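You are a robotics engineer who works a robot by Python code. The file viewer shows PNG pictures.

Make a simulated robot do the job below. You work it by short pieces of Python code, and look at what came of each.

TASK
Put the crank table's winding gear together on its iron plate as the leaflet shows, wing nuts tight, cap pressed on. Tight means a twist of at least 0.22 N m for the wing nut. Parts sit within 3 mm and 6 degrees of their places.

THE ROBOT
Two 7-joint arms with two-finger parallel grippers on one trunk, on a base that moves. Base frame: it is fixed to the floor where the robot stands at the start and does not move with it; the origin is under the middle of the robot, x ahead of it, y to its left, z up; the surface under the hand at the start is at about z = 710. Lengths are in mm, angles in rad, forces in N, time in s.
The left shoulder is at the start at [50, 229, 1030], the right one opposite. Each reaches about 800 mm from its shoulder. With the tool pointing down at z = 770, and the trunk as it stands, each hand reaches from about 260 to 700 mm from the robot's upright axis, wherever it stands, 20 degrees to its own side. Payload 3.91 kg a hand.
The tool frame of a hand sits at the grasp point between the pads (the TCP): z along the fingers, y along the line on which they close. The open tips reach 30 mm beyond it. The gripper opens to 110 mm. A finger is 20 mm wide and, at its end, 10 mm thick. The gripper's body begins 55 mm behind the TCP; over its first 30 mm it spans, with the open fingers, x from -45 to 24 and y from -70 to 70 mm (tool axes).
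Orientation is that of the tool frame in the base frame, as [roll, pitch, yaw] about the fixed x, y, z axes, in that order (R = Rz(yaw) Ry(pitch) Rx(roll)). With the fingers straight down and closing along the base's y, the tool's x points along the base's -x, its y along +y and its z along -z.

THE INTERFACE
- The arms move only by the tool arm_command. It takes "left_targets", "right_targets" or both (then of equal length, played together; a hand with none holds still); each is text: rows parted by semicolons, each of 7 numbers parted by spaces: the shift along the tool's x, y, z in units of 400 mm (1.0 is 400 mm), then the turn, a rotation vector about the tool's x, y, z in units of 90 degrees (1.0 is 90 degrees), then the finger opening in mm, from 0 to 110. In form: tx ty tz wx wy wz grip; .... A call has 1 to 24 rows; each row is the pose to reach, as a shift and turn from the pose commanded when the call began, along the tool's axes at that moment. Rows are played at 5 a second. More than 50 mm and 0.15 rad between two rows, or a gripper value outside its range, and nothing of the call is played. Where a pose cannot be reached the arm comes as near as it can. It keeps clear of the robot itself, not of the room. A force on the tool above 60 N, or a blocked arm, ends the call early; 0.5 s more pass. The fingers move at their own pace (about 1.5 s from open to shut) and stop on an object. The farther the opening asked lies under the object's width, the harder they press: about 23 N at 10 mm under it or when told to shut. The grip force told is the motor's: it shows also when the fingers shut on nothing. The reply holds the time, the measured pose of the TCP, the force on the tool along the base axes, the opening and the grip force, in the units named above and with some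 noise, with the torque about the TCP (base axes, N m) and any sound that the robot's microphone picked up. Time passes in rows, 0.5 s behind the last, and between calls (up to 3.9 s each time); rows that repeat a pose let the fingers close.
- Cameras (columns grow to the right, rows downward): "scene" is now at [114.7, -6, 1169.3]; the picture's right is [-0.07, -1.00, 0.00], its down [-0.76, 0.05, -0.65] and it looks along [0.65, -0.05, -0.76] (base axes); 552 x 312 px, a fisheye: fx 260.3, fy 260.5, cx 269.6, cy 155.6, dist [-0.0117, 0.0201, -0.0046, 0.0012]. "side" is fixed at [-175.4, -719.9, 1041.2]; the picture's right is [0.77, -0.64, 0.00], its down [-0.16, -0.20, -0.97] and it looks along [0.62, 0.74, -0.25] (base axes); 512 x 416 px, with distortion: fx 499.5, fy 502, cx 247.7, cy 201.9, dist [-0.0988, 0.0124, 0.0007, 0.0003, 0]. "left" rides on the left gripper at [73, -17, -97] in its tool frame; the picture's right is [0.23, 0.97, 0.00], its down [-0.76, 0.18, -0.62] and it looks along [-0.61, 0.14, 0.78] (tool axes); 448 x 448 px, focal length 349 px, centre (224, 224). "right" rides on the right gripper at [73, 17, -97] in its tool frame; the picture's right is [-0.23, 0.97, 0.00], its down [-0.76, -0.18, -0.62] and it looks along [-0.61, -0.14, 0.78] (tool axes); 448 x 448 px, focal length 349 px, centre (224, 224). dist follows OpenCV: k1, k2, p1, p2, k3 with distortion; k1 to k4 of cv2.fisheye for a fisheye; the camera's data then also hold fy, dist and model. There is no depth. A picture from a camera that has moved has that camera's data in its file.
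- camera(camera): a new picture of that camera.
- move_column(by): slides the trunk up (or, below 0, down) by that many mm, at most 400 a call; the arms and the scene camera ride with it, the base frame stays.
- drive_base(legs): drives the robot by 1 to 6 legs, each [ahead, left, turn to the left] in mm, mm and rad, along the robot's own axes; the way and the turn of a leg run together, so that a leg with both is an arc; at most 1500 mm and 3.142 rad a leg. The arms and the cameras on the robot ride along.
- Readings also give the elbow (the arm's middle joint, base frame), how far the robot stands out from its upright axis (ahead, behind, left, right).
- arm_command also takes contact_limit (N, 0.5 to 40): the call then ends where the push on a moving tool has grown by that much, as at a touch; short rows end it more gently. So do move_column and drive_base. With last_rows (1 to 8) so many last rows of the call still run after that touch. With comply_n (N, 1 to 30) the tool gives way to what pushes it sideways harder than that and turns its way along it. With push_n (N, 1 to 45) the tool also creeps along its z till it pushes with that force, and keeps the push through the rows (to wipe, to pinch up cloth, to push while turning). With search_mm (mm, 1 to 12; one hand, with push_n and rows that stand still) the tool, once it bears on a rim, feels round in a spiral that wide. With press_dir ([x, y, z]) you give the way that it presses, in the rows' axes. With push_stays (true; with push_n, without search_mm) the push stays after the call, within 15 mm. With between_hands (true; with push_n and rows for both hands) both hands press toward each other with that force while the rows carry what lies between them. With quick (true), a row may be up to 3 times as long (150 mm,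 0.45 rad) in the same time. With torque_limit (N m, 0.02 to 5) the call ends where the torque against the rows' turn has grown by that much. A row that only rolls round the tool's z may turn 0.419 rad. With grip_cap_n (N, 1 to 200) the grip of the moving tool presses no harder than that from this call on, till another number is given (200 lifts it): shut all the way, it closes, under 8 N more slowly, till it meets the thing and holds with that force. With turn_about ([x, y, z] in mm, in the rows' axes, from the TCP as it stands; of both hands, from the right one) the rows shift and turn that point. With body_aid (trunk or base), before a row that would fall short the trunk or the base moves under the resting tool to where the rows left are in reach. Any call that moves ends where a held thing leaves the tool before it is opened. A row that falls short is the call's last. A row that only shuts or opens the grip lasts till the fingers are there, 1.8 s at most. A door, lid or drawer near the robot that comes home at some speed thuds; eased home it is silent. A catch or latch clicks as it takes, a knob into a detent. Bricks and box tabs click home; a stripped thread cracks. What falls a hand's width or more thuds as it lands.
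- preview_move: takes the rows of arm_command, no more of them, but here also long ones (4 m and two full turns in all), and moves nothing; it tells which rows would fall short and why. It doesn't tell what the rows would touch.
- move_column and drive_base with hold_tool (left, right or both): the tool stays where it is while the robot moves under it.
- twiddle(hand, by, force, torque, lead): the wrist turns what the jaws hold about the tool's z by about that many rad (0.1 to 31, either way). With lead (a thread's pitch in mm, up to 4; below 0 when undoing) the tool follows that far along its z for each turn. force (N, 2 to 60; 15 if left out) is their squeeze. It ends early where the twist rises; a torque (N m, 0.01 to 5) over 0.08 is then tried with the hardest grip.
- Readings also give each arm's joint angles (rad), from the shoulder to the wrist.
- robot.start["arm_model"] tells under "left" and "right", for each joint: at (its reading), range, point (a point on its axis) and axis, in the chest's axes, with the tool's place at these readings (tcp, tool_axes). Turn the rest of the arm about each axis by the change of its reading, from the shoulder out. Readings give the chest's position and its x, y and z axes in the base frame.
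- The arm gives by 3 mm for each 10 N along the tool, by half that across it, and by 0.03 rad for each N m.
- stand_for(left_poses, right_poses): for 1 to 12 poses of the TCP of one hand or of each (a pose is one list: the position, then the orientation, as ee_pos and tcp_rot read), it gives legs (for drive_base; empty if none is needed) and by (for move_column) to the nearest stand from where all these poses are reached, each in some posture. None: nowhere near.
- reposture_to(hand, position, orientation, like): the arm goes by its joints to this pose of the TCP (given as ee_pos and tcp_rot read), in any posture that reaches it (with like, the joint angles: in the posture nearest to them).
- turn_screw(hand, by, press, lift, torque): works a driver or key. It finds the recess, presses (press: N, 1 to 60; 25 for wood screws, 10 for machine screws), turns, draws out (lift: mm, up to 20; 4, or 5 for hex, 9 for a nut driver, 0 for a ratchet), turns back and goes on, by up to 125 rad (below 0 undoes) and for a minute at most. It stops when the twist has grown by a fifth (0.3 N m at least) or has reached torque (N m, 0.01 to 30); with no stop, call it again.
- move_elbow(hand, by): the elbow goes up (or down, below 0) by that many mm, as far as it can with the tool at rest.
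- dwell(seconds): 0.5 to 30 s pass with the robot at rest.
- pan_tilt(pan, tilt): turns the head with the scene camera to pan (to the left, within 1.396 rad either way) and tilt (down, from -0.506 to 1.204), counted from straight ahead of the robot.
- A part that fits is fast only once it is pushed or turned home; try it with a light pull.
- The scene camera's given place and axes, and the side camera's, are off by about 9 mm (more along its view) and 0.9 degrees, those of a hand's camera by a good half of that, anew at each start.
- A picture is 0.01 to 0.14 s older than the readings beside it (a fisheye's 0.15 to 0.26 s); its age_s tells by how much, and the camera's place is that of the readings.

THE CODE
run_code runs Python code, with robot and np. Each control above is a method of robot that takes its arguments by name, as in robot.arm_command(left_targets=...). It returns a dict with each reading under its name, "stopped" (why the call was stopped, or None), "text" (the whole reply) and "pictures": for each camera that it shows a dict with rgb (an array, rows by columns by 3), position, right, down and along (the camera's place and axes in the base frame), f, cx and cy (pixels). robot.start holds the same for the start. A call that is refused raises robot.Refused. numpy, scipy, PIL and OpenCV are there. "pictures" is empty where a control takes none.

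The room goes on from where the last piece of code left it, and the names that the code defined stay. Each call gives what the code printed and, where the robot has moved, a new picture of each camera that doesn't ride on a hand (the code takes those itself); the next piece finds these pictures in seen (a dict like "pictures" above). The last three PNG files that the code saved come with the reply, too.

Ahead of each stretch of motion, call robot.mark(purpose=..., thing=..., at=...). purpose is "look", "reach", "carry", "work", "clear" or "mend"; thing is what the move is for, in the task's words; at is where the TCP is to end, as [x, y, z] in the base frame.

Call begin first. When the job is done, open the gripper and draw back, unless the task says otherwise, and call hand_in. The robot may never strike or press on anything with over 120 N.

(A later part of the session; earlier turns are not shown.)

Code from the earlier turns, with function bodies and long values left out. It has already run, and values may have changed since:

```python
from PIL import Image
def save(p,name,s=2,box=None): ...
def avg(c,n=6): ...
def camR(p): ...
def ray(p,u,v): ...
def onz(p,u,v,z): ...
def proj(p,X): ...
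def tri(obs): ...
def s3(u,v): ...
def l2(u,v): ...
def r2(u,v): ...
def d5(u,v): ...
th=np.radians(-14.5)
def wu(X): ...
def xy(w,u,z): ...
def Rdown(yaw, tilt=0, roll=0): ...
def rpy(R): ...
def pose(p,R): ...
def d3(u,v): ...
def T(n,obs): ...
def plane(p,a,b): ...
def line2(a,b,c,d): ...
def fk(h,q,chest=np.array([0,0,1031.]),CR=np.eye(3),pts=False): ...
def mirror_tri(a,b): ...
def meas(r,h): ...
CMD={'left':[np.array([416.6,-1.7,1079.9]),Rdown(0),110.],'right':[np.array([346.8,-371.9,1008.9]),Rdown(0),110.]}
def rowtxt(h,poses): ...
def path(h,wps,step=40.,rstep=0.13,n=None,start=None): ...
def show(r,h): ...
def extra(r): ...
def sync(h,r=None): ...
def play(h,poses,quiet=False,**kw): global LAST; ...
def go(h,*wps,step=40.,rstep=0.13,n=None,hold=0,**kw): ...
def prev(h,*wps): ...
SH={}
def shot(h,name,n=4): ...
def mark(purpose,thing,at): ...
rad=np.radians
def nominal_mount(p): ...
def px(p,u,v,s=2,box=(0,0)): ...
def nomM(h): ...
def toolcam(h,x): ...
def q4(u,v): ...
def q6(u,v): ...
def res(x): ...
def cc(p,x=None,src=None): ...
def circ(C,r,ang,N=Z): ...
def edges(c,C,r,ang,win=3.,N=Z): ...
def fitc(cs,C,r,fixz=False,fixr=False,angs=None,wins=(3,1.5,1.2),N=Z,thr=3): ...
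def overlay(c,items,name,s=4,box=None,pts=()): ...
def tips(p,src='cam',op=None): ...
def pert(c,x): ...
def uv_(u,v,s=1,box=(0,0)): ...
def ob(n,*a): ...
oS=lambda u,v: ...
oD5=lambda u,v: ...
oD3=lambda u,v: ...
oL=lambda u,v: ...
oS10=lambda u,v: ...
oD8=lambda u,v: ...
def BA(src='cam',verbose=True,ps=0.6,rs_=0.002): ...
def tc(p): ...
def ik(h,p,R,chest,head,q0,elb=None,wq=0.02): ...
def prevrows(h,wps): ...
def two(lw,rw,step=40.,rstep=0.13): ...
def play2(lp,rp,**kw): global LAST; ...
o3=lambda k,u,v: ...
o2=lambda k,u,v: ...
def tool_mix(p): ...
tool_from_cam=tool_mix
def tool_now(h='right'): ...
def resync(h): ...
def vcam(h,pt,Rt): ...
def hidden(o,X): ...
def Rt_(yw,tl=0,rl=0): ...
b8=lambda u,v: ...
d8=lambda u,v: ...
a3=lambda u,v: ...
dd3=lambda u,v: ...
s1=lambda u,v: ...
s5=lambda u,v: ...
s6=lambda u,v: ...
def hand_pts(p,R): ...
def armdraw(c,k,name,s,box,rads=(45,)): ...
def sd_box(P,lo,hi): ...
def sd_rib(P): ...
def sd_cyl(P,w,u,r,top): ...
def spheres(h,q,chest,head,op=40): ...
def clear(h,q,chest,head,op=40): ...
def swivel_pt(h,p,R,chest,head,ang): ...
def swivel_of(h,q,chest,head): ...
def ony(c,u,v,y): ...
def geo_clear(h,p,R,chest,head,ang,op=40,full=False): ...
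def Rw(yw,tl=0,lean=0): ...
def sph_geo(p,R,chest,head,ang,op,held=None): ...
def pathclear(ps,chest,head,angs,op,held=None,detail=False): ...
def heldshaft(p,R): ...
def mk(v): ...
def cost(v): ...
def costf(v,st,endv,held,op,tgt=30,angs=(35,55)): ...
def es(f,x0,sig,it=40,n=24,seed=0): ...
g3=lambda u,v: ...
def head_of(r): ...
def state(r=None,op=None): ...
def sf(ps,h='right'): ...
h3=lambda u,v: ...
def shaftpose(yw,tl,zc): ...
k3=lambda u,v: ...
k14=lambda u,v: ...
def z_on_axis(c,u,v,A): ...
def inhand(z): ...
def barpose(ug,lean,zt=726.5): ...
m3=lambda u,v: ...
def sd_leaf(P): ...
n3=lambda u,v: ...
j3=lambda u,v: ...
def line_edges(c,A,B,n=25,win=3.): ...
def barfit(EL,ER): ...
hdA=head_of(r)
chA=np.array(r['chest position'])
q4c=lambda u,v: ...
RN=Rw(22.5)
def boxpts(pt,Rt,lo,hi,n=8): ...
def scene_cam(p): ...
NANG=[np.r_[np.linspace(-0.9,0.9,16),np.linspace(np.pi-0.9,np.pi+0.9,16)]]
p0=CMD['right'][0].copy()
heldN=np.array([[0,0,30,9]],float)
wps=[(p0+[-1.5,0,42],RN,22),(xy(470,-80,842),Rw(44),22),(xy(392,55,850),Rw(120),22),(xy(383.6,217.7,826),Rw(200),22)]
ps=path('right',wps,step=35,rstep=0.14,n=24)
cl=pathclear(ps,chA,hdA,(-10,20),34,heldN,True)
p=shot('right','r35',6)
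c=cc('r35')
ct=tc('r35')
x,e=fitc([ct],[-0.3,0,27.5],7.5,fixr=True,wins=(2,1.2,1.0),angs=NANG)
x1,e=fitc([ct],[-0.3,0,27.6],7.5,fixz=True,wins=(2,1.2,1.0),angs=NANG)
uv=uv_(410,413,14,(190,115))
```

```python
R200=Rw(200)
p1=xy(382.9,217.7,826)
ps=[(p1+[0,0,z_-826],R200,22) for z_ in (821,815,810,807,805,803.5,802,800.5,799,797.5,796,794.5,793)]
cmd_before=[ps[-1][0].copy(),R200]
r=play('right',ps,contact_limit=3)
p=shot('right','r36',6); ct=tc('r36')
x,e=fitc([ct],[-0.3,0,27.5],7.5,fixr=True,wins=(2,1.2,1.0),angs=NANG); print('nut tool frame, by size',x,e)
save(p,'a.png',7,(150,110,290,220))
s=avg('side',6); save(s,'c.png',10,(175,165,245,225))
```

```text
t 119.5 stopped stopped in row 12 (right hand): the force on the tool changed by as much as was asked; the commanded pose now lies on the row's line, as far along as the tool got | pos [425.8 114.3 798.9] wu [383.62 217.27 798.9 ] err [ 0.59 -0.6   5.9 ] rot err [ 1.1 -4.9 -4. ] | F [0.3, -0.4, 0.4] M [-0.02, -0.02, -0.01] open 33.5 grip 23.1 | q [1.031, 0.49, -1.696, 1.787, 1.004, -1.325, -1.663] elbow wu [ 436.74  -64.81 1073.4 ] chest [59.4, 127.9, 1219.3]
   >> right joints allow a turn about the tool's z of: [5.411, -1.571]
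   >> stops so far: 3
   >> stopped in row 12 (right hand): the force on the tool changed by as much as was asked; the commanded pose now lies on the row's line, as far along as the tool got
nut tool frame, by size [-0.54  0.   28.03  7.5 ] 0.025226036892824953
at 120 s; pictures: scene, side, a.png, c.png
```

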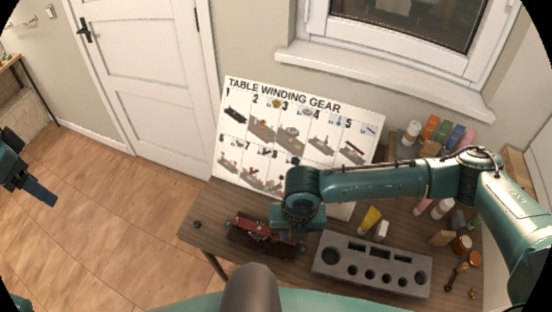

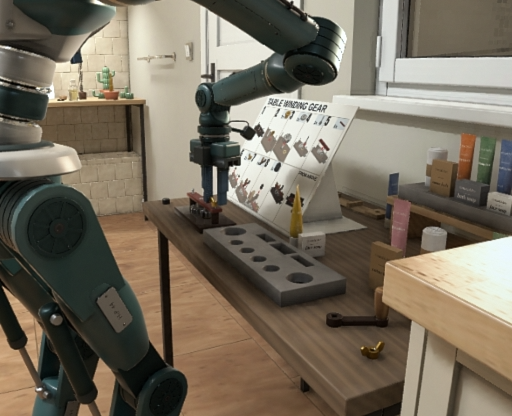

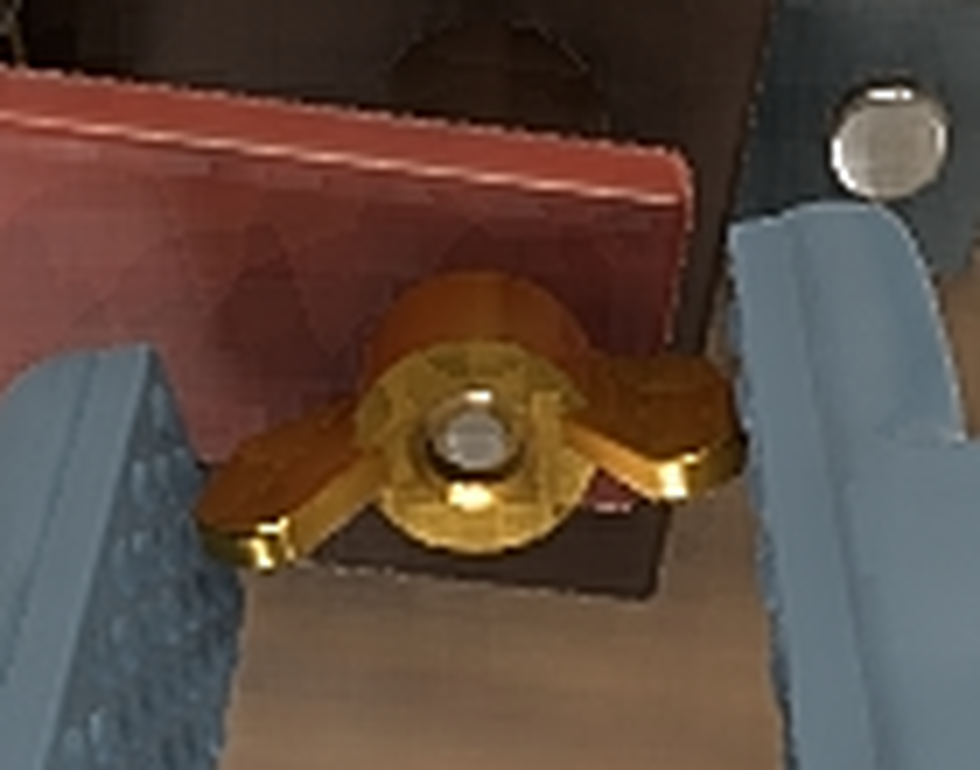

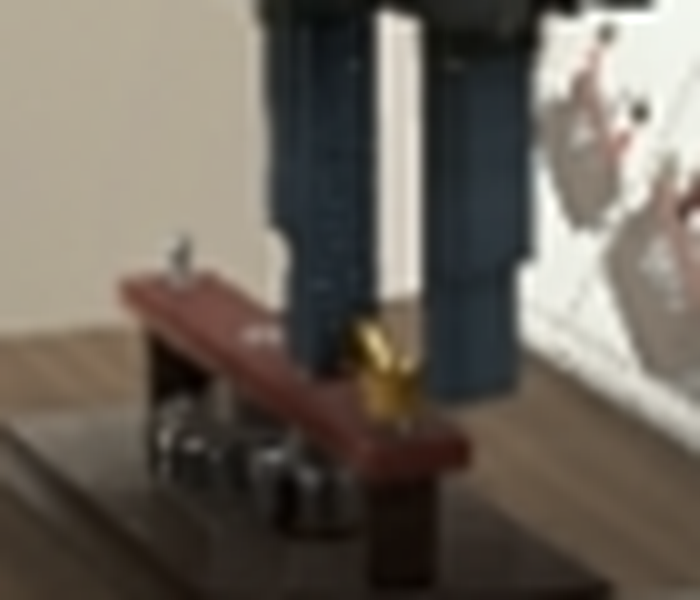

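```python
CMD['right']=[xy(382.9,217.7,798.4),R200,22]
def rollrows(a,g,mx=0.41,dz=0.,g1=None):
    """rows that roll by a rad about the tool z, eased"""
    N=int(np.ceil(abs(a)/mx))
    while True:
        v=np.ones(N)
        if N>=4: v[0]=v[-1]=0.6
        t=np.cumsum(v)/v.sum()
        if np.abs(np.diff(np.r_[0,t*a])).max()<=mx: break
        N+=1
    return [(dz*k,a*k,g) for k in t]
def rtxt(rows): return '; '.join('0 0 %.6f 0 0 %.6f %.2f'%(dz/400,a/(np.pi/2),g) for dz,a,g in rows)
def yaw_of(r,h='right'):
    p,R=meas(r,h); return np.degrees(np.arctan2(-R[1,0],-R[0,0])-th)
def brief(r,h='right'):
    p,R=meas(r,h); print('t',r['clock'],'wu',wu(p),'yaw %.1f'%yaw_of(r,h),'tilt',np.round(R[:2,2]*1000,1),'F',r[h+'_force'],'M',r[h+'_moment'],'open',r[h+'_opening'],r[h+'_grasp_force'],'q7',r[h+'_joint angles'][6],'|',r['stopped'])
    keys=('clock','left_','right_','trunk travel','robot x','stands out','chest ','head pan','right joints allow','stops so far','stopped in')
    for l in r['text'].split('\n'):
        if not l.startswith(keys): print('   >>',l)
mark('work','wing nut',xy(383.4,217.5,792))
r=robot.arm_command(right_targets=rtxt([(0,0,22)]+rollrows(rad(210),22,0.3)),push_n=3,torque_limit=0.25); LAST=r; brief(r); extra(r)
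p=shot('right','r37',6); ct=tc('r37')
x,e=fitc([ct],[-0.3,0,27.5],7.5,fixr=True,wins=(2,1.2,1.0),angs=NANG); print('nut tool frame, by size',x,e)
save(p,'a.png',7,(150,110,290,220))
s=avg('side',6); save(s,'c.png',10,(175,165,245,225))
```

```text
t 122.9 wu [381.93 216.63 798.2 ] yaw -10.2 tilt [-0.7  1. ] F [0.7, 0.1, 2.6] M [-0.02, 0.0, 0.05] open 33.5 22.9 q7 1.566 | None
   >> right joints allow a turn about the tool's z of: [1.745, -5.061]
   >> stops so far: 3
nut tool frame, by size [-0.5   0.   28.11  7.5 ] 0.00519197124825347
at 123 s; pictures: scene, side, a.png, c.png
```

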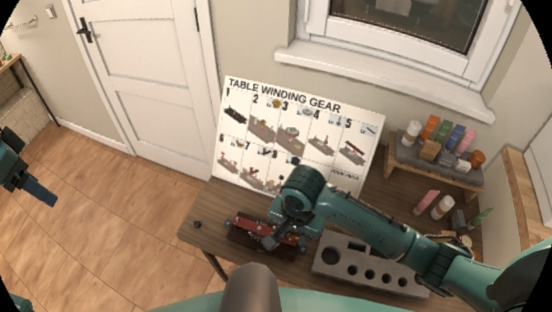

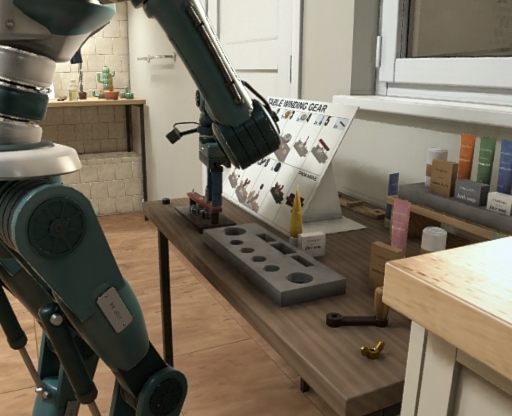

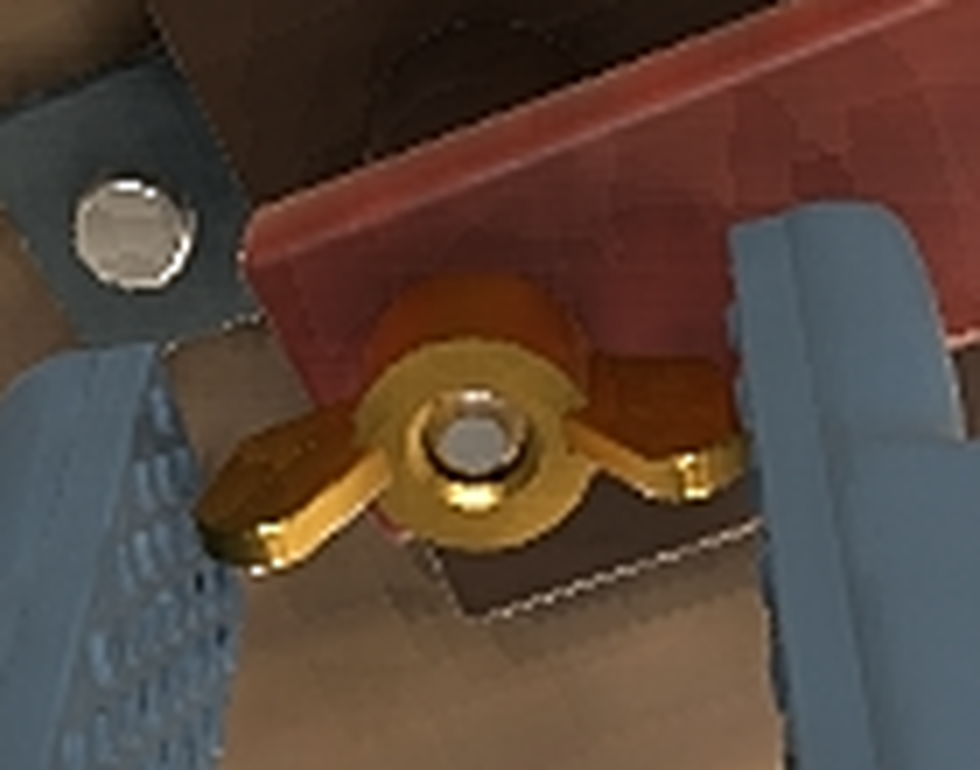

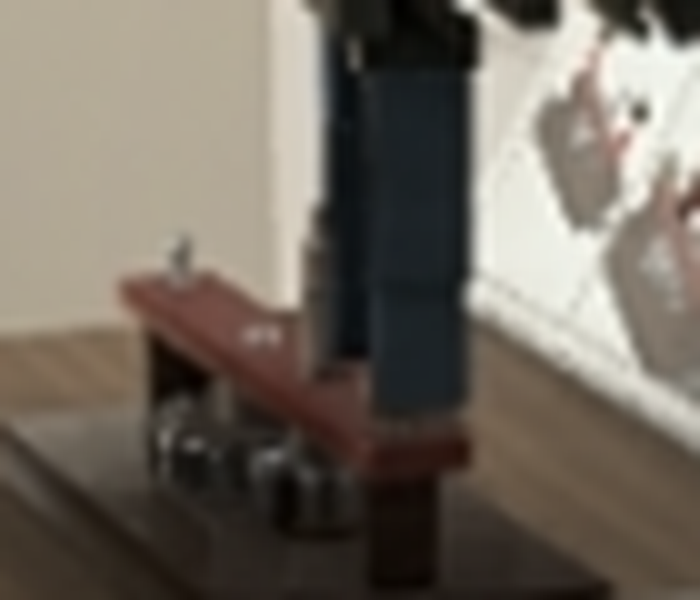

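```python
print(LAST['text']); state()
for k in ('r36','r37'):
    ct=tc(k)
    xn,e=fitc([ct],[-0.5,0,28.05],7.5,fixz=True,wins=(2,1.2,1.0),angs=NANG)
    xs,e=fitc([ct],[-0.5,0,30.5],1.75,fixz=True,wins=(1.5,1.0,0.8))
    print(k,xn,xs,e)
```

```text
clock: 122.9
left_ee_pos: [304.7, 540.7, 1091.4]
left_tcp_rot: [-3.14, 0.141, 2.871]
left_force: [0.3, -0.4, -0.1]
left_moment: [0.02, -0.01, 0.0]
left_opening: 70.1
left_grasp_force: 0.0
left_joint angles: [1.817, 1.665, -1.564, 2.306, -1.447, 1.635, -2.929]
left_elbow: [11.4, 667.4, 1216.5]
right_ee_pos: [424.0, 114.1, 798.2]
right_tcp_rot: [3.141, -0.001, 2.71]
right_force: [0.7, 0.1, 2.6]
right_moment: [-0.02, 0.0, 0.05]
right_opening: 33.5
right_grasp_force: 22.9
right_joint angles: [0.408, 0.332, -0.927, 1.784, 0.532, -1.754, 1.566]
right_elbow: [289.2, -150.2, 949.1]
right joints allow a turn about the tool's z of: [1.745, -5.061]
trunk travel left (down, up): [-439.0, 64.0]
robot x, y, heading: [60.7, 128.6, 0.171]
stands out: [409.0, 295.0, 601.0, 381.0]
chest position: [59.2, 127.9, 1219.4]
chest axes: [[0.9857, 0.1686, 0.0002], [-0.1686, 0.9857, -0.0001], [-0.0002, 0.0, 1.0]]
head pan, tilt: [-0.072, 0.866]
stops so far: 3
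   axis [  25.29  138.65 1219.4 ] phi 24.2 swivel -53 clear [(114, 'yellow', 0), (116, 'rib', 32), (117, 'leaf', 32)]
r36 [-0.55 -0.   28.05  7.5 ] [-1.48 -0.25 30.5   1.98] 0.10808333038588133
r37 [-0.46  0.01 28.05  7.5 ] [-0.54  0.01 30.5   1.87] 0.03823074034824248
at 123 s; pictures: none, as the robot has not moved
```

```python
def cycle(h='right',dz=0.5,fwd=np.pi,mx=0.41,tl=0.12,op=42,g=22,back=np.pi,**kw):
    """open, roll back half a turn (sinking by dz), shut, roll clockwise"""
    global LAST
    rows=[(0,0,op),(dz,-0.14,op)]
    n=int(np.ceil((back-0.14)/0.41)); v=np.ones(n); 
    if (back-0.14)/(n-0.3)<=0.415: v[-1]=0.7
    for a in np.cumsum(v)/v.sum()*(back-0.14): rows.append((dz,-0.14-a,op))
    rows.append((dz,-back,g))
    for _,a,_ in rollrows(fwd,g,mx): rows.append((dz,-back+a,g))
    assert len(rows)<=24,len(rows)
    r=robot.arm_command(**{h+'_targets':rtxt(rows)},torque_limit=tl,**kw); LAST=r; brief(r,h); return r
def nutpic(name,f='a.png'):
    p=shot('right',name,5); ct=tc(name)
    x,e=fitc([ct],[-0.3,0,28],7.5,fixr=True,wins=(2.5,1.2,1.0),angs=NANG); print('nut tool frame, by size',x,round(e,3))
    if f: save(p,f,7,(150,110,290,220))
    return x
r=cycle(dz=-0.2); state(); nutpic('r38')
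```

```text
t 128.5 wu [383.22 218.41 796.4 ] yaw -9.9 tilt [-1.6  1.4] F [-0.2, 1.4, 0.3] M [0.02, -0.02, 0.01] open 33.5 23.0 q7 1.562 | None
   axis [  25.58  138.72 1219.7 ] phi 24.2 swivel -53 clear [(114, 'yellow', 0), (116, 'rib', 32), (117, 'leaf', 32)]
nut tool frame, by size [ 0.02  0.04 27.37  7.5 ] 0.019
at 129 s; pictures: scene, side, a.png
```

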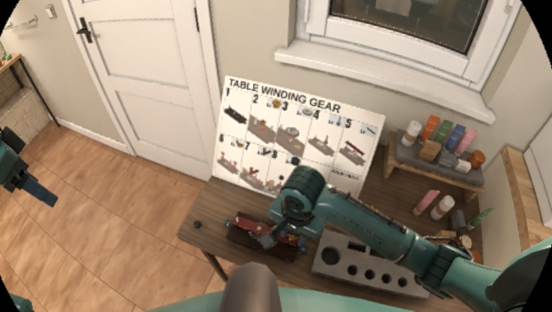

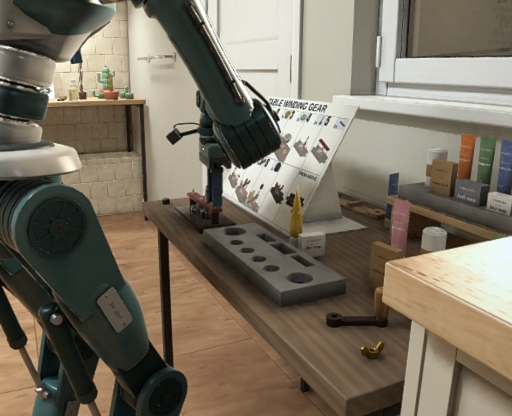

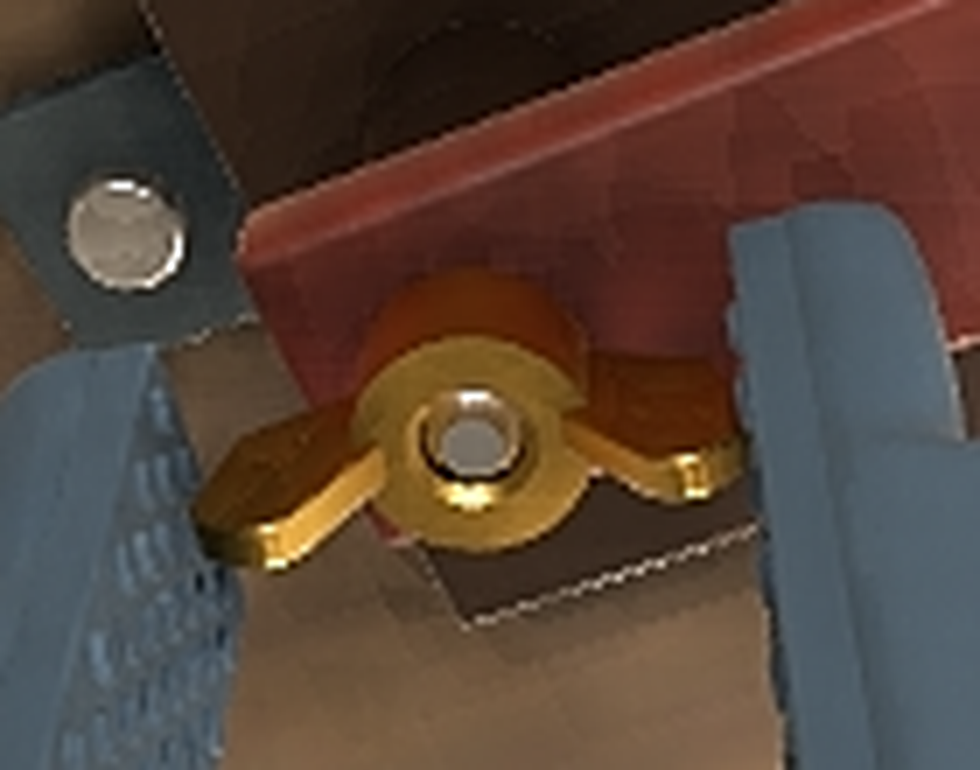

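```python
def prog(k,z0=27.8):
    ct=tc(k)
    xn,e=fitc([ct],[-0.3,0,z0],7.5,fixz=True,wins=(2.5,1.2,1.0),angs=NANG)
    best=None
    for zs in np.arange(z0-4,z0+4.1,1.0):
        xs,e=fitc([ct],[xn[0],xn[1],zs],1.85,fixz=True,wins=(1.2,0.9,0.8))
        if 1.6<xs[3]<2.1 and (best is None or e<best[1]): best=(xs,e)
    xs,e=best; o=ct['position']; d=xs[:3]-o; t=(xn[0]-o[0])/d[0]; X=o+d*t
    print(k,'nut',xn,'stud',X,'r %.2f e %.3f'%(xs[3],e),'stud top above hub top: %.2f'%(z0-X[2]))
for k in ('r36','r37','r38'): prog(k)
im=Image.new('RGB',(3*400,480))
for i,k in enumerate(('r36','r37','r38')): im.paste(Image.fromarray(SH[k]['rgb']).crop((197,145,237,193)).resize((400,480),Image.BICUBIC),(400*i,0))
im.save('a.png')
```

```text
r36 nut [-0.41  0.04 27.8   7.49] stud [-0.41  0.05 29.08] r 1.80 e 0.029 stud top above hub top: -1.28
r37 nut [-0.31  0.06 27.8   7.48] stud [-0.31  0.1  30.14] r 1.86 e 0.016 stud top above hub top: -2.34
r38 nut [-0.23 -0.03 27.8   7.53] stud [-0.23 -0.08 27.51] r 2.00 e 0.003 stud top above hub top: 0.29
at 129 s; pictures: a.png
```

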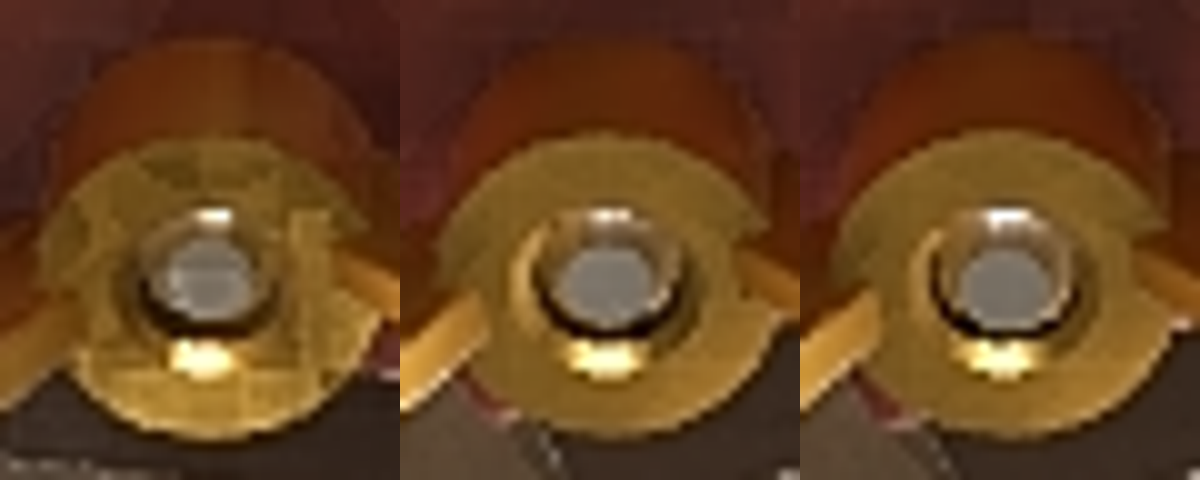

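```python
for i in range(4):
    r=cycle(dz=0.6)
    x=nutpic('r%d'%(39+i),None)
    if r['stopped'] or abs(r['right_opening']-33.5)>1.2: break
state()
def strip(ks,f='a.png'):
    im=Image.new('RGB',(len(ks)*300,360))
    for i,k in enumerate(ks): im.paste(Image.fromarray(SH[k]['rgb']).crop((197,145,237,193)).resize((300,360),Image.BICUBIC),(300*i,0))
    im.save(f)
strip(['r38']+['r%d'%(39+j) for j in range(i+1)])
save(SH['r%d'%(39+i)],'b.png',7,(150,110,290,220))
```

```text
t 134.4 wu [384.13 217.3  796.  ] yaw -9.8 tilt [-4.3  2.6] F [0.4, 1.0, -2.4] M [0.06, 0.0, -0.06] open 33.5 23.3 q7 1.569 | None
nut tool frame, by size [-0.06  0.01 27.09  7.5 ] 0.021
t 140.2 wu [383.45 217.12 797.8 ] yaw -10.2 tilt [ 2.1 -2.7] F [-0.8, -0.2, 3.3] M [0.05, 0.02, -0.03] open 33.5 22.9 q7 1.585 | None
nut tool frame, by size [-0.14  0.02 28.79  7.5 ] 0.012
t 145.5 wu [384.77 216.02 793.6 ] yaw -10.3 tilt [0.2 0.5] F [0.1, -0.4, 0.5] M [-0.01, -0.01, 0.01] open 33.5 23.2 q7 1.587 | None
nut tool frame, by size [ 0.21  0.03 27.12  7.5 ] 0.012
t 150.7 wu [383.64 217.17 794.4 ] yaw -10.2 tilt [-4.3  0.2] F [-0.2, 1.9, -0.1] M [0.01, 0.0, 0.04] open 33.5 23.0 q7 1.588 | None
nut tool frame, by size [ 0.05  0.1  26.66  7.5 ] 0.028
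   axis [  25.68  138.75 1219.3 ] phi 24.2 swivel -51 clear [(113, 'yellow', 0), (114, 'rib', 32), (115, 'leaf', 32)]
at 151 s; pictures: scene, side, a.png, b.png
```

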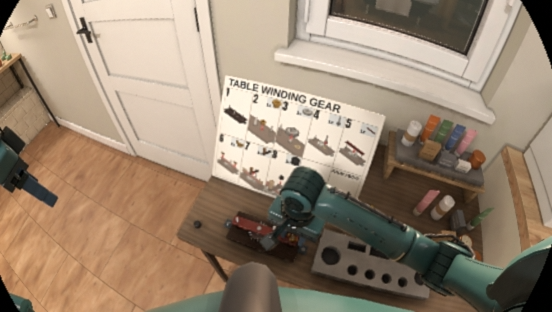

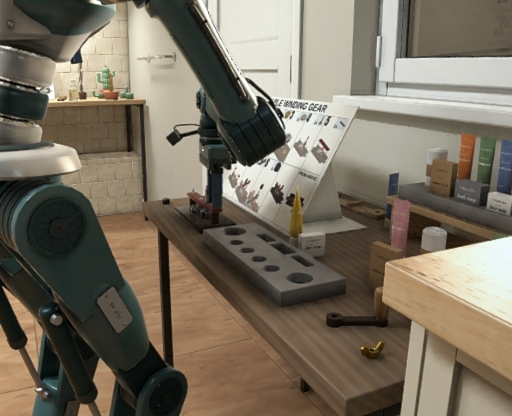

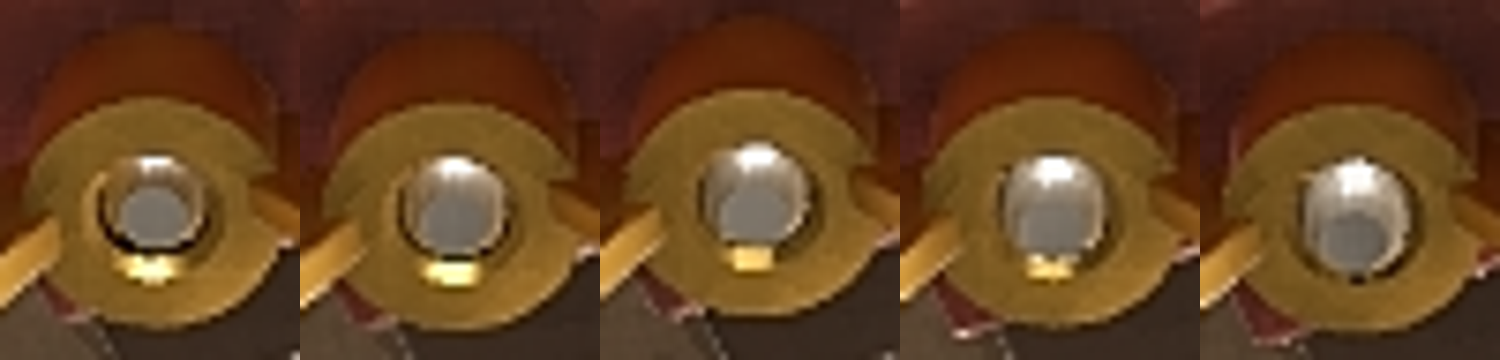

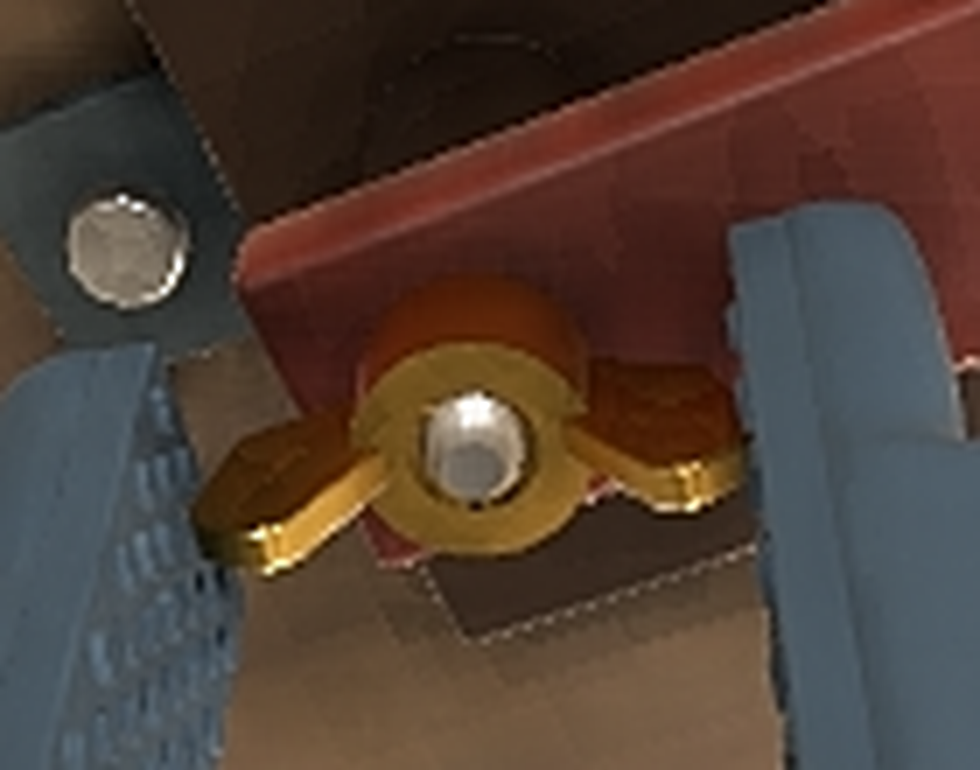

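```python
ct=tc('r42'); o=ct['position']
def zcyl(c,uv,cx,cy,r):
    d=ray(c,*uv); o=c['position']; a=d[0]**2+d[1]**2; b=2*((o[0]-cx)*d[0]+(o[1]-cy)*d[1]); cc_=(o[0]-cx)**2+(o[1]-cy)**2-r*r
    t=(-b-np.sqrt(b*b-4*a*cc_))/(2*a); return o+d*t
print(zcyl(ct,uv_(476,343,7,(150,110)),0.05,0.1,7.5),zcyl(ct,uv_(478,274,7,(150,110)),0.05,0.1,7.5))
ks=['r42']
for i in range(4):
    r=cycle(dz=0.4,mx=0.27,g=27,tl=0.12)
    ks.append('r%d'%(43+i)); x=nutpic(ks[-1],None)
    if r['stopped'] or abs(r['right_opening']-33.7)>1.2: break
strip(ks); save(SH[ks[-1]],'b.png',7,(150,110,290,220))
```

```text
[ 7.3   2.   26.54] [ 7.32  1.93 35.38]
t 156.8 wu [383.43 217.22 794.1 ] yaw -10.2 tilt [-1.6 -1. ] F [-1.1, 0.3, 0.4] M [0.05, -0.01, 0.03] open 33.9 13.9 q7 1.597 | None
nut tool frame, by size [-0.29  0.08 27.21  7.5 ] 0.011
t 163.2 wu [383.72 216.88 794.2 ] yaw -9.9 tilt [-1.2 -0.1] F [1.1, -0.1, 0.5] M [0.01, 0.01, -0.05] open 32.1 11.8 q7 1.595 | None
nut tool frame, by size [ 0.47  0.01 27.88  7.5 ] 0.01
at 163 s; pictures: scene, side, a.png, b.png
```

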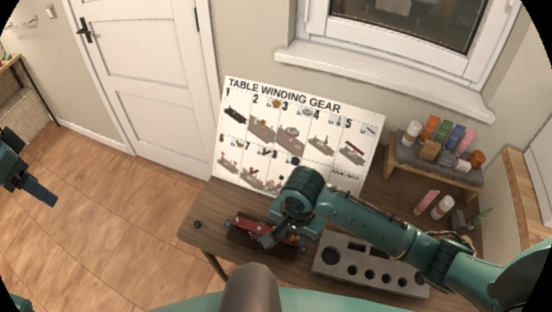

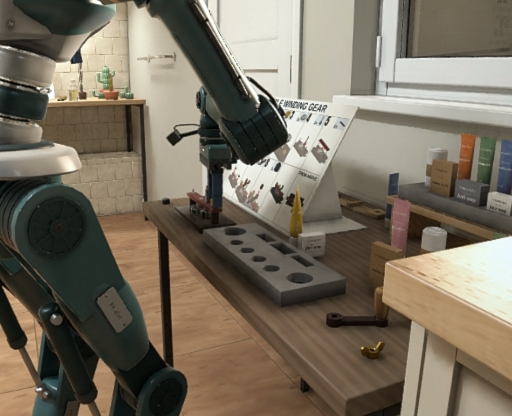

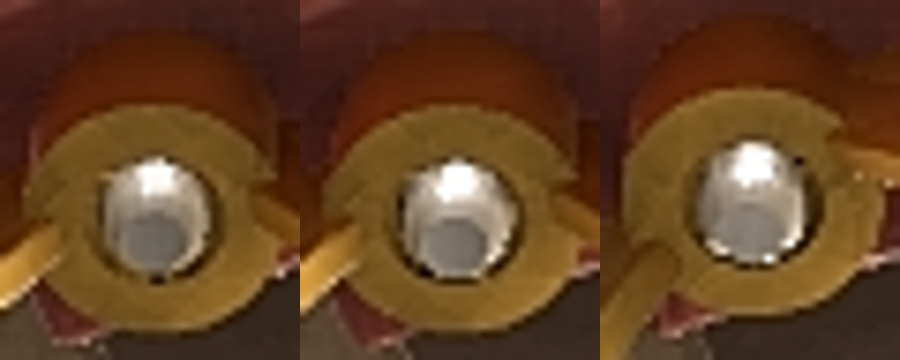

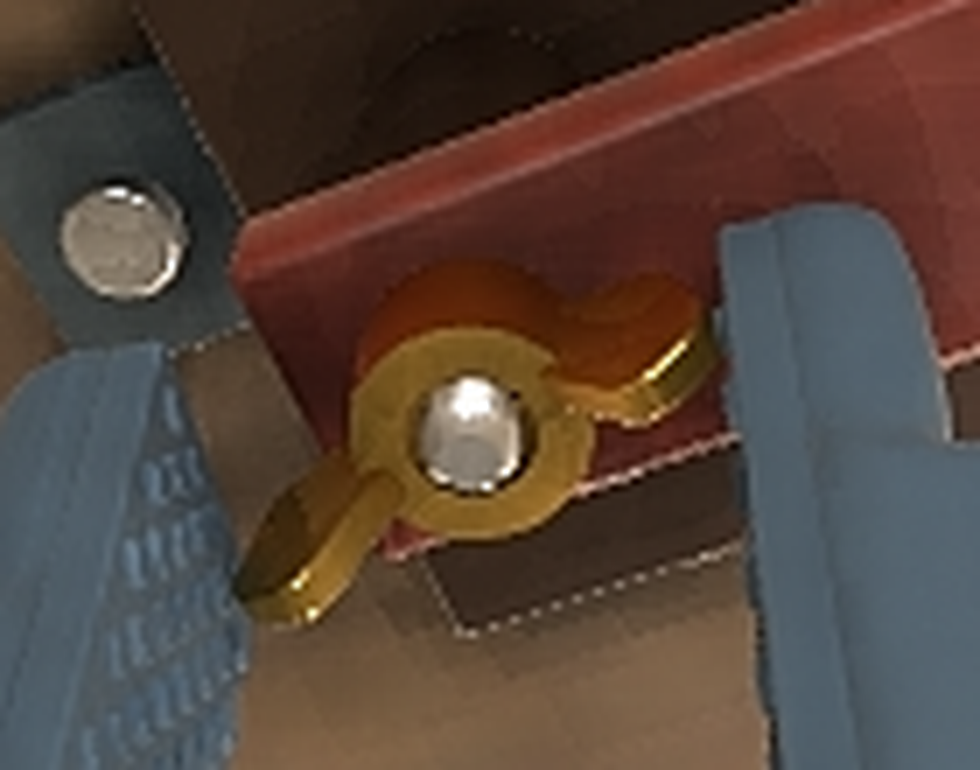

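```python
def wingang(k,z0,r_=(9.5,13)):
    """angle of the wings from tool y (positive: the nut lags), by brass colour on a plane"""
    pass
ct=tc('r44')
# wing top-edge points, left and right (zoom 7 picture)
for z_ in (20.5,21.5):
    a=onz(ct,*uv_(300,608,7,(150,110)),z_); b=onz(ct,*uv_(650,405,7,(150,110)),z_)
    print(z_,a,b,np.degrees(np.arctan2((b-a)[0],(b-a)[1])))
ct=tc('r42')
a=onz(ct,*uv_(268,553,7,(150,110)),20); b=onz(ct,*uv_(690,492,7,(150,110)),20); print(a,b,np.degrees(np.arctan2((b-a)[0],(b-a)[1])))
```

```text
20.5 [ -4.83 -11.74  20.5 ] [ 4.45 11.71 20.5 ] 21.603039834109964
21.5 [ -5.48 -12.01  21.5 ] [ 3.88 11.64 21.5 ] 21.603039834109968
[ -0.28 -12.39  20.  ] [-1.45 12.96 20.  ] -2.649750502223052
at 163 s; pictures: none, as the robot has not moved
```

```python
rows=[(0,0,42)]+[(dz,-a,42) for dz,a,_ in rollrows(rad(89),42)]+[(0,-rad(89),2)]
r=robot.arm_command(right_targets=rtxt(rows)); LAST=r; brief(r)
nutpic('r45','a.png')
```

```text
t 165.8 wu [383.07 216.61 794.2 ] yaw 79.0 tilt [ 2.3 -1.1] F [0.2, 0.1, -0.4] M [0.01, 0.05, -0.01] open 13.8 23.2 q7 0.258 | None
nut tool frame, by size [-1.2  -0.39 28.35  7.5 ] 0.05
at 166 s; pictures: scene, side, a.png
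```

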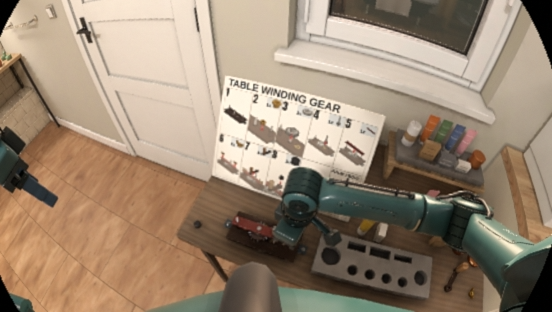

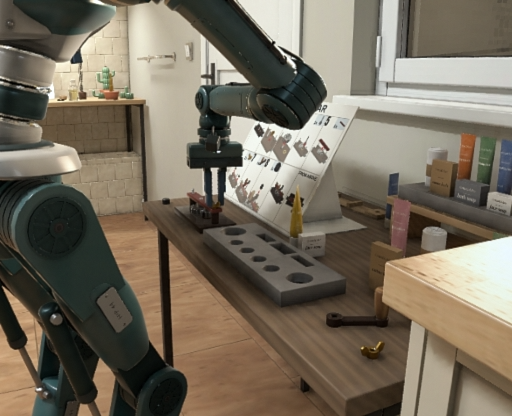

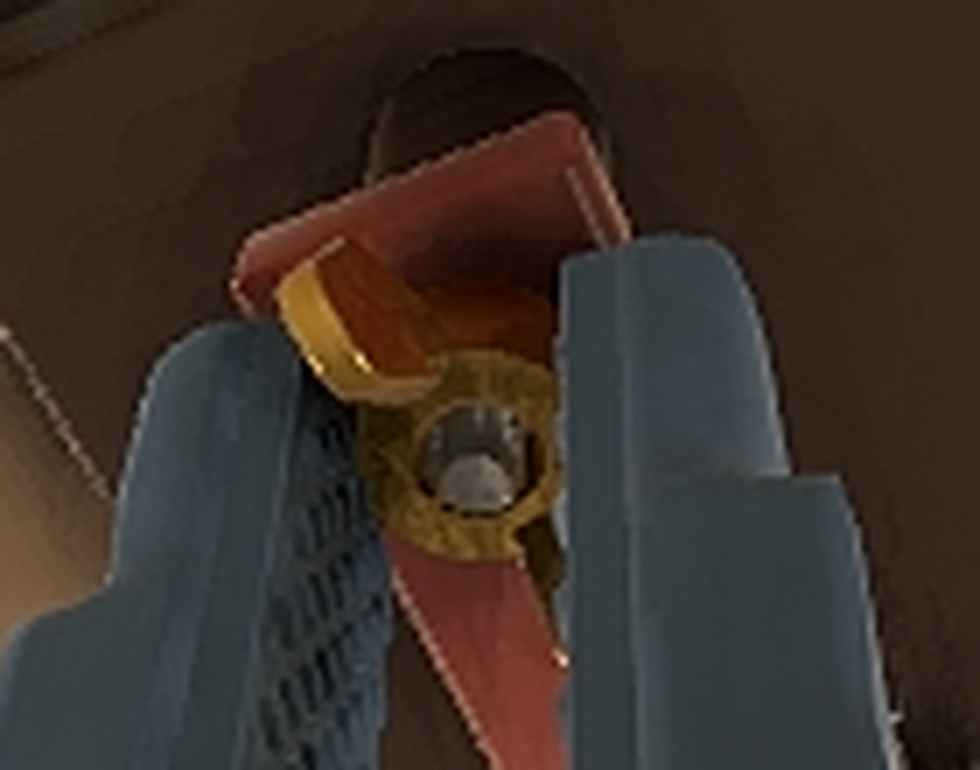

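```python
rows=[(0,0.04*(i+1),2) for i in range(24)]
r=robot.arm_command(right_targets=rtxt(rows),torque_limit=0.33); LAST=r; brief(r); print(r['text'][-500:])
nutpic('r46','a.png')
```

```text
t 171.1 wu [382.75 217.05 794.2 ] yaw 24.5 tilt [-0.5  2.6] F [-0.1, 0.7, 0.4] M [-0.05, 0.11, 0.23] open 13.9 22.8 q7 1.08 | None
: 13.9
right_grasp_force: 22.8
right_joint angles: [0.536, 0.412, -1.103, 1.777, 0.661, -1.655, 1.08]
right_elbow: [321.7, -168.9, 973.2]
right joints allow a turn about the tool's z of: [2.443, -4.538]
trunk travel left (down, up): [-439.0, 64.0]
robot x, y, heading: [60.7, 128.6, 0.171]
stands out: [403.0, 295.0, 601.0, 403.0]
chest position: [59.6, 127.9, 1219.7]
chest axes: [[0.9857, 0.1686, -0.0001], [-0.1686, 0.9857, 0.0], [0.0001, 0.0, 1.0]]
head pan, tilt: [-0.072, 0.866]
stops so far: 3
nut tool frame, by size [-0.45  0.06 27.34  7.5 ] 0.012
at 171 s; pictures: scene, side, a.png
```

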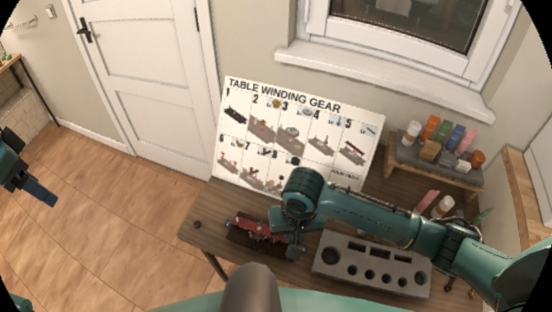

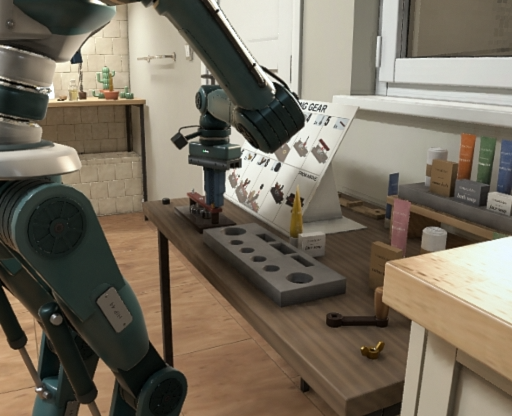

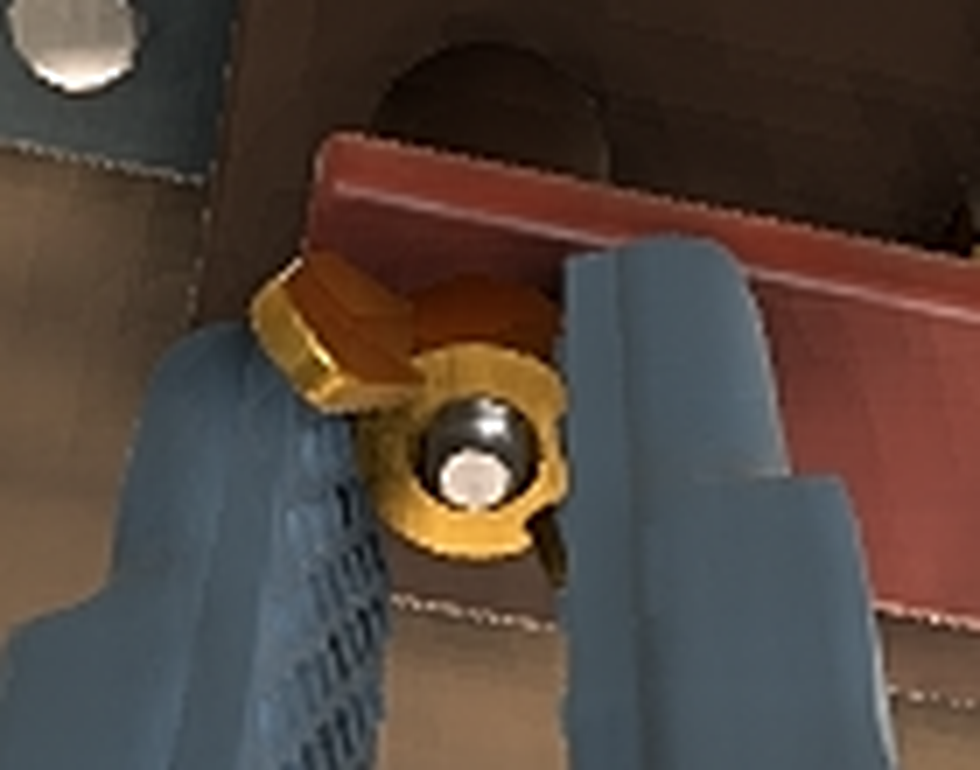

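```python
def mom(h='right',n=25):
    rs=[robot.camera(camera='right') for _ in range(n)]
    M=np.array([r_[h+'_moment'] for r_ in rs]); Fo=np.array([r_[h+'_force'] for r_ in rs]); print('M',M.mean(0).round(3),M.std(0).round(3),'F',Fo.mean(0).round(2),'clock',rs[-1].get('clock')); return M.mean(0)
try: mom()
except Exception as e: print('no readings with pictures',e, robot.camera(camera='right').keys())
```

```text
no readings with pictures 'right_moment' dict_keys(['stopped', 'text', 'taken', 'pictures'])
at 171 s; pictures: none, as the robot has not moved
```

```python
rows=[(0,0.04*(i+1),2) for i in range(13)]
r=robot.arm_command(right_targets=rtxt(rows),torque_limit=0.14); LAST=r; brief(r); print(r['text'][-300:])
nutpic('r47','a.png')
```

```text
t 175.6 wu [383.23 217.58 793.7 ] yaw 1.8 tilt [2.7 3.1] F [0.5, -0.4, -0.5] M [-0.01, -0.03, 0.04] open 13.8 23.0 q7 1.424 | stopped in row 11 (right hand): the torque grew by the amount asked; the commanded pose is now the measured one
5.0, 295.0, 601.0, 395.0]
chest position: [59.4, 127.9, 1219.4]
chest axes: [[0.9857, 0.1686, 0.0], [-0.1686, 0.9857, 0.0], [0.0, 0.0, 1.0]]
head pan, tilt: [-0.072, 0.866]
stops so far: 3
stopped in row 11 (right hand): the torque grew by the amount asked; the commanded pose is now the measured one
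nut tool frame, by size [-0.5   0.02 27.61  7.5 ] 0.025
at 176 s; pictures: scene, side, a.png
```

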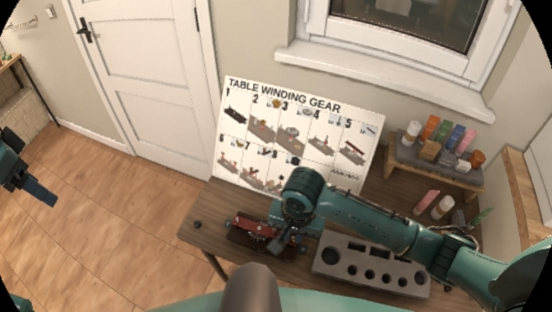

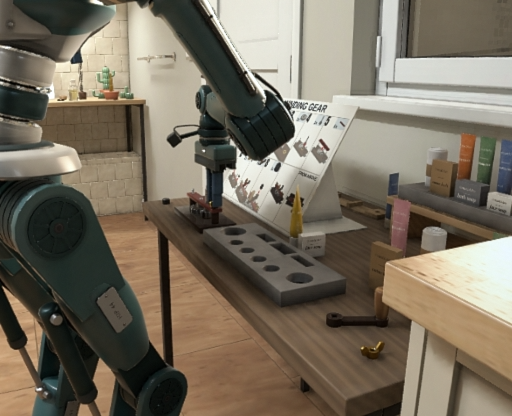

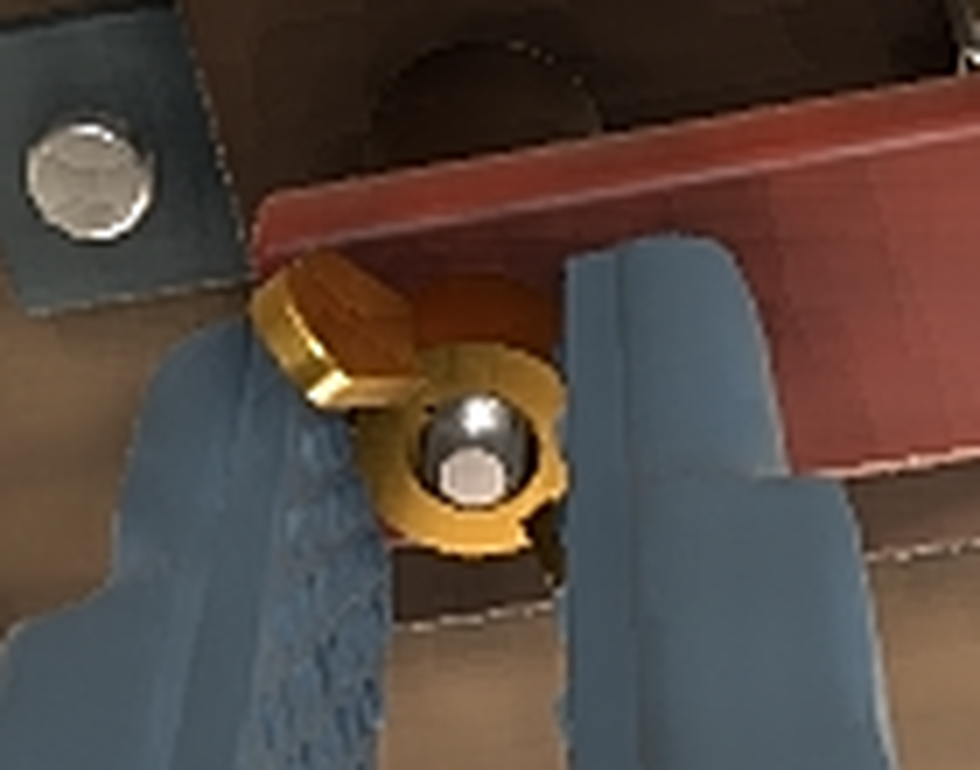

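```python
rows=[(0,a,2) for a in (0.03,0.06,0.09,0.09,0.09)]
r=robot.arm_command(right_targets=rtxt(rows),torque_limit=0.48); LAST=r; brief(r); print(r['text'][-300:]); print([l for l in r['text'].split('\n') if 'right_' in l])
```

```text
t 177.4 wu [383.35 217.51 793.7 ] yaw -3.1 tilt [-0.8  4. ] F [0.3, 0.2, -0.5] M [0.0, 0.01, 0.21] open 13.9 23.0 q7 1.496 | None
, -5.061]
trunk travel left (down, up): [-439.0, 64.0]
robot x, y, heading: [60.7, 128.6, 0.171]
stands out: [404.0, 295.0, 601.0, 393.0]
chest position: [59.4, 127.9, 1219.4]
chest axes: [[0.9857, 0.1686, 0.0], [-0.1686, 0.9857, 0.0], [0.0, 0.0, 1.0]]
head pan, tilt: [-0.072, 0.866]
stops so far: 3
['right_ee_pos: [425.6, 114.6, 793.7]', 'right_tcp_rot: [3.138, -0.002, 2.835]', 'right_force: [0.3, 0.2, -0.5]', 'right_mean force: [0.4, -0.3, -0.33]', 'right_moment: [0.0, 0.01, 0.21]', 'right_opening: 13.9', 'right_grasp_force: 23.0', 'right_joint angles: [0.461, 0.372, -1.005, 1.777, 0.59, -1.702, 1.496]', 'right_elbow: [303.7, -160.5, 960.9]']
at 177 s; pictures: scene, side
```

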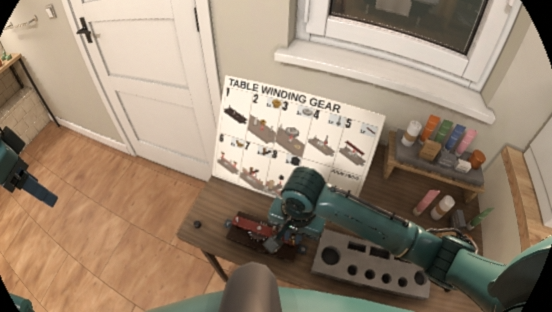

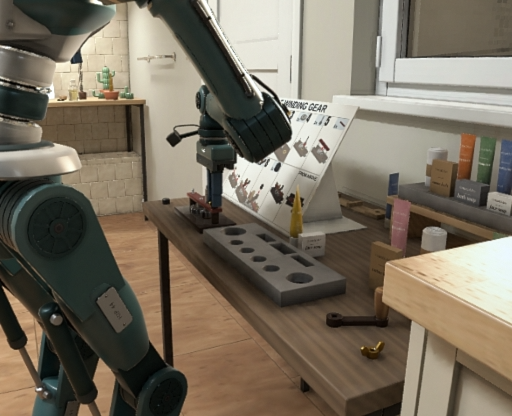

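```python
nutpic('r48',None)
r=robot.dwell(seconds=0.5); LAST=r; brief(r); print([l for l in r['text'].split('\n') if 'right_m' in l])
im=Image.new('RGB',(3*500,500))
for i,k in enumerate(('r46','r47','r48')): im.paste(Image.fromarray(SH[k]['rgb']).crop((180,140,240,200)).resize((500,500),Image.BICUBIC),(500*i,0))
im.save('a.png')
```

```text
nut tool frame, by size [-0.4   0.08 27.52  7.5 ] 0.03
t 177.9 wu [383.35 217.51 793.7 ] yaw -3.1 tilt [-0.8  4. ] F [-0.2, 0.0, -0.5] M [0.03, -0.02, 0.2] open 13.9 23.2 q7 1.497 | None
['right_mean force: [0.56, -0.17, 0.12]', 'right_moment: [0.03, -0.02, 0.2]']
at 178 s; pictures: scene, side, a.png
```

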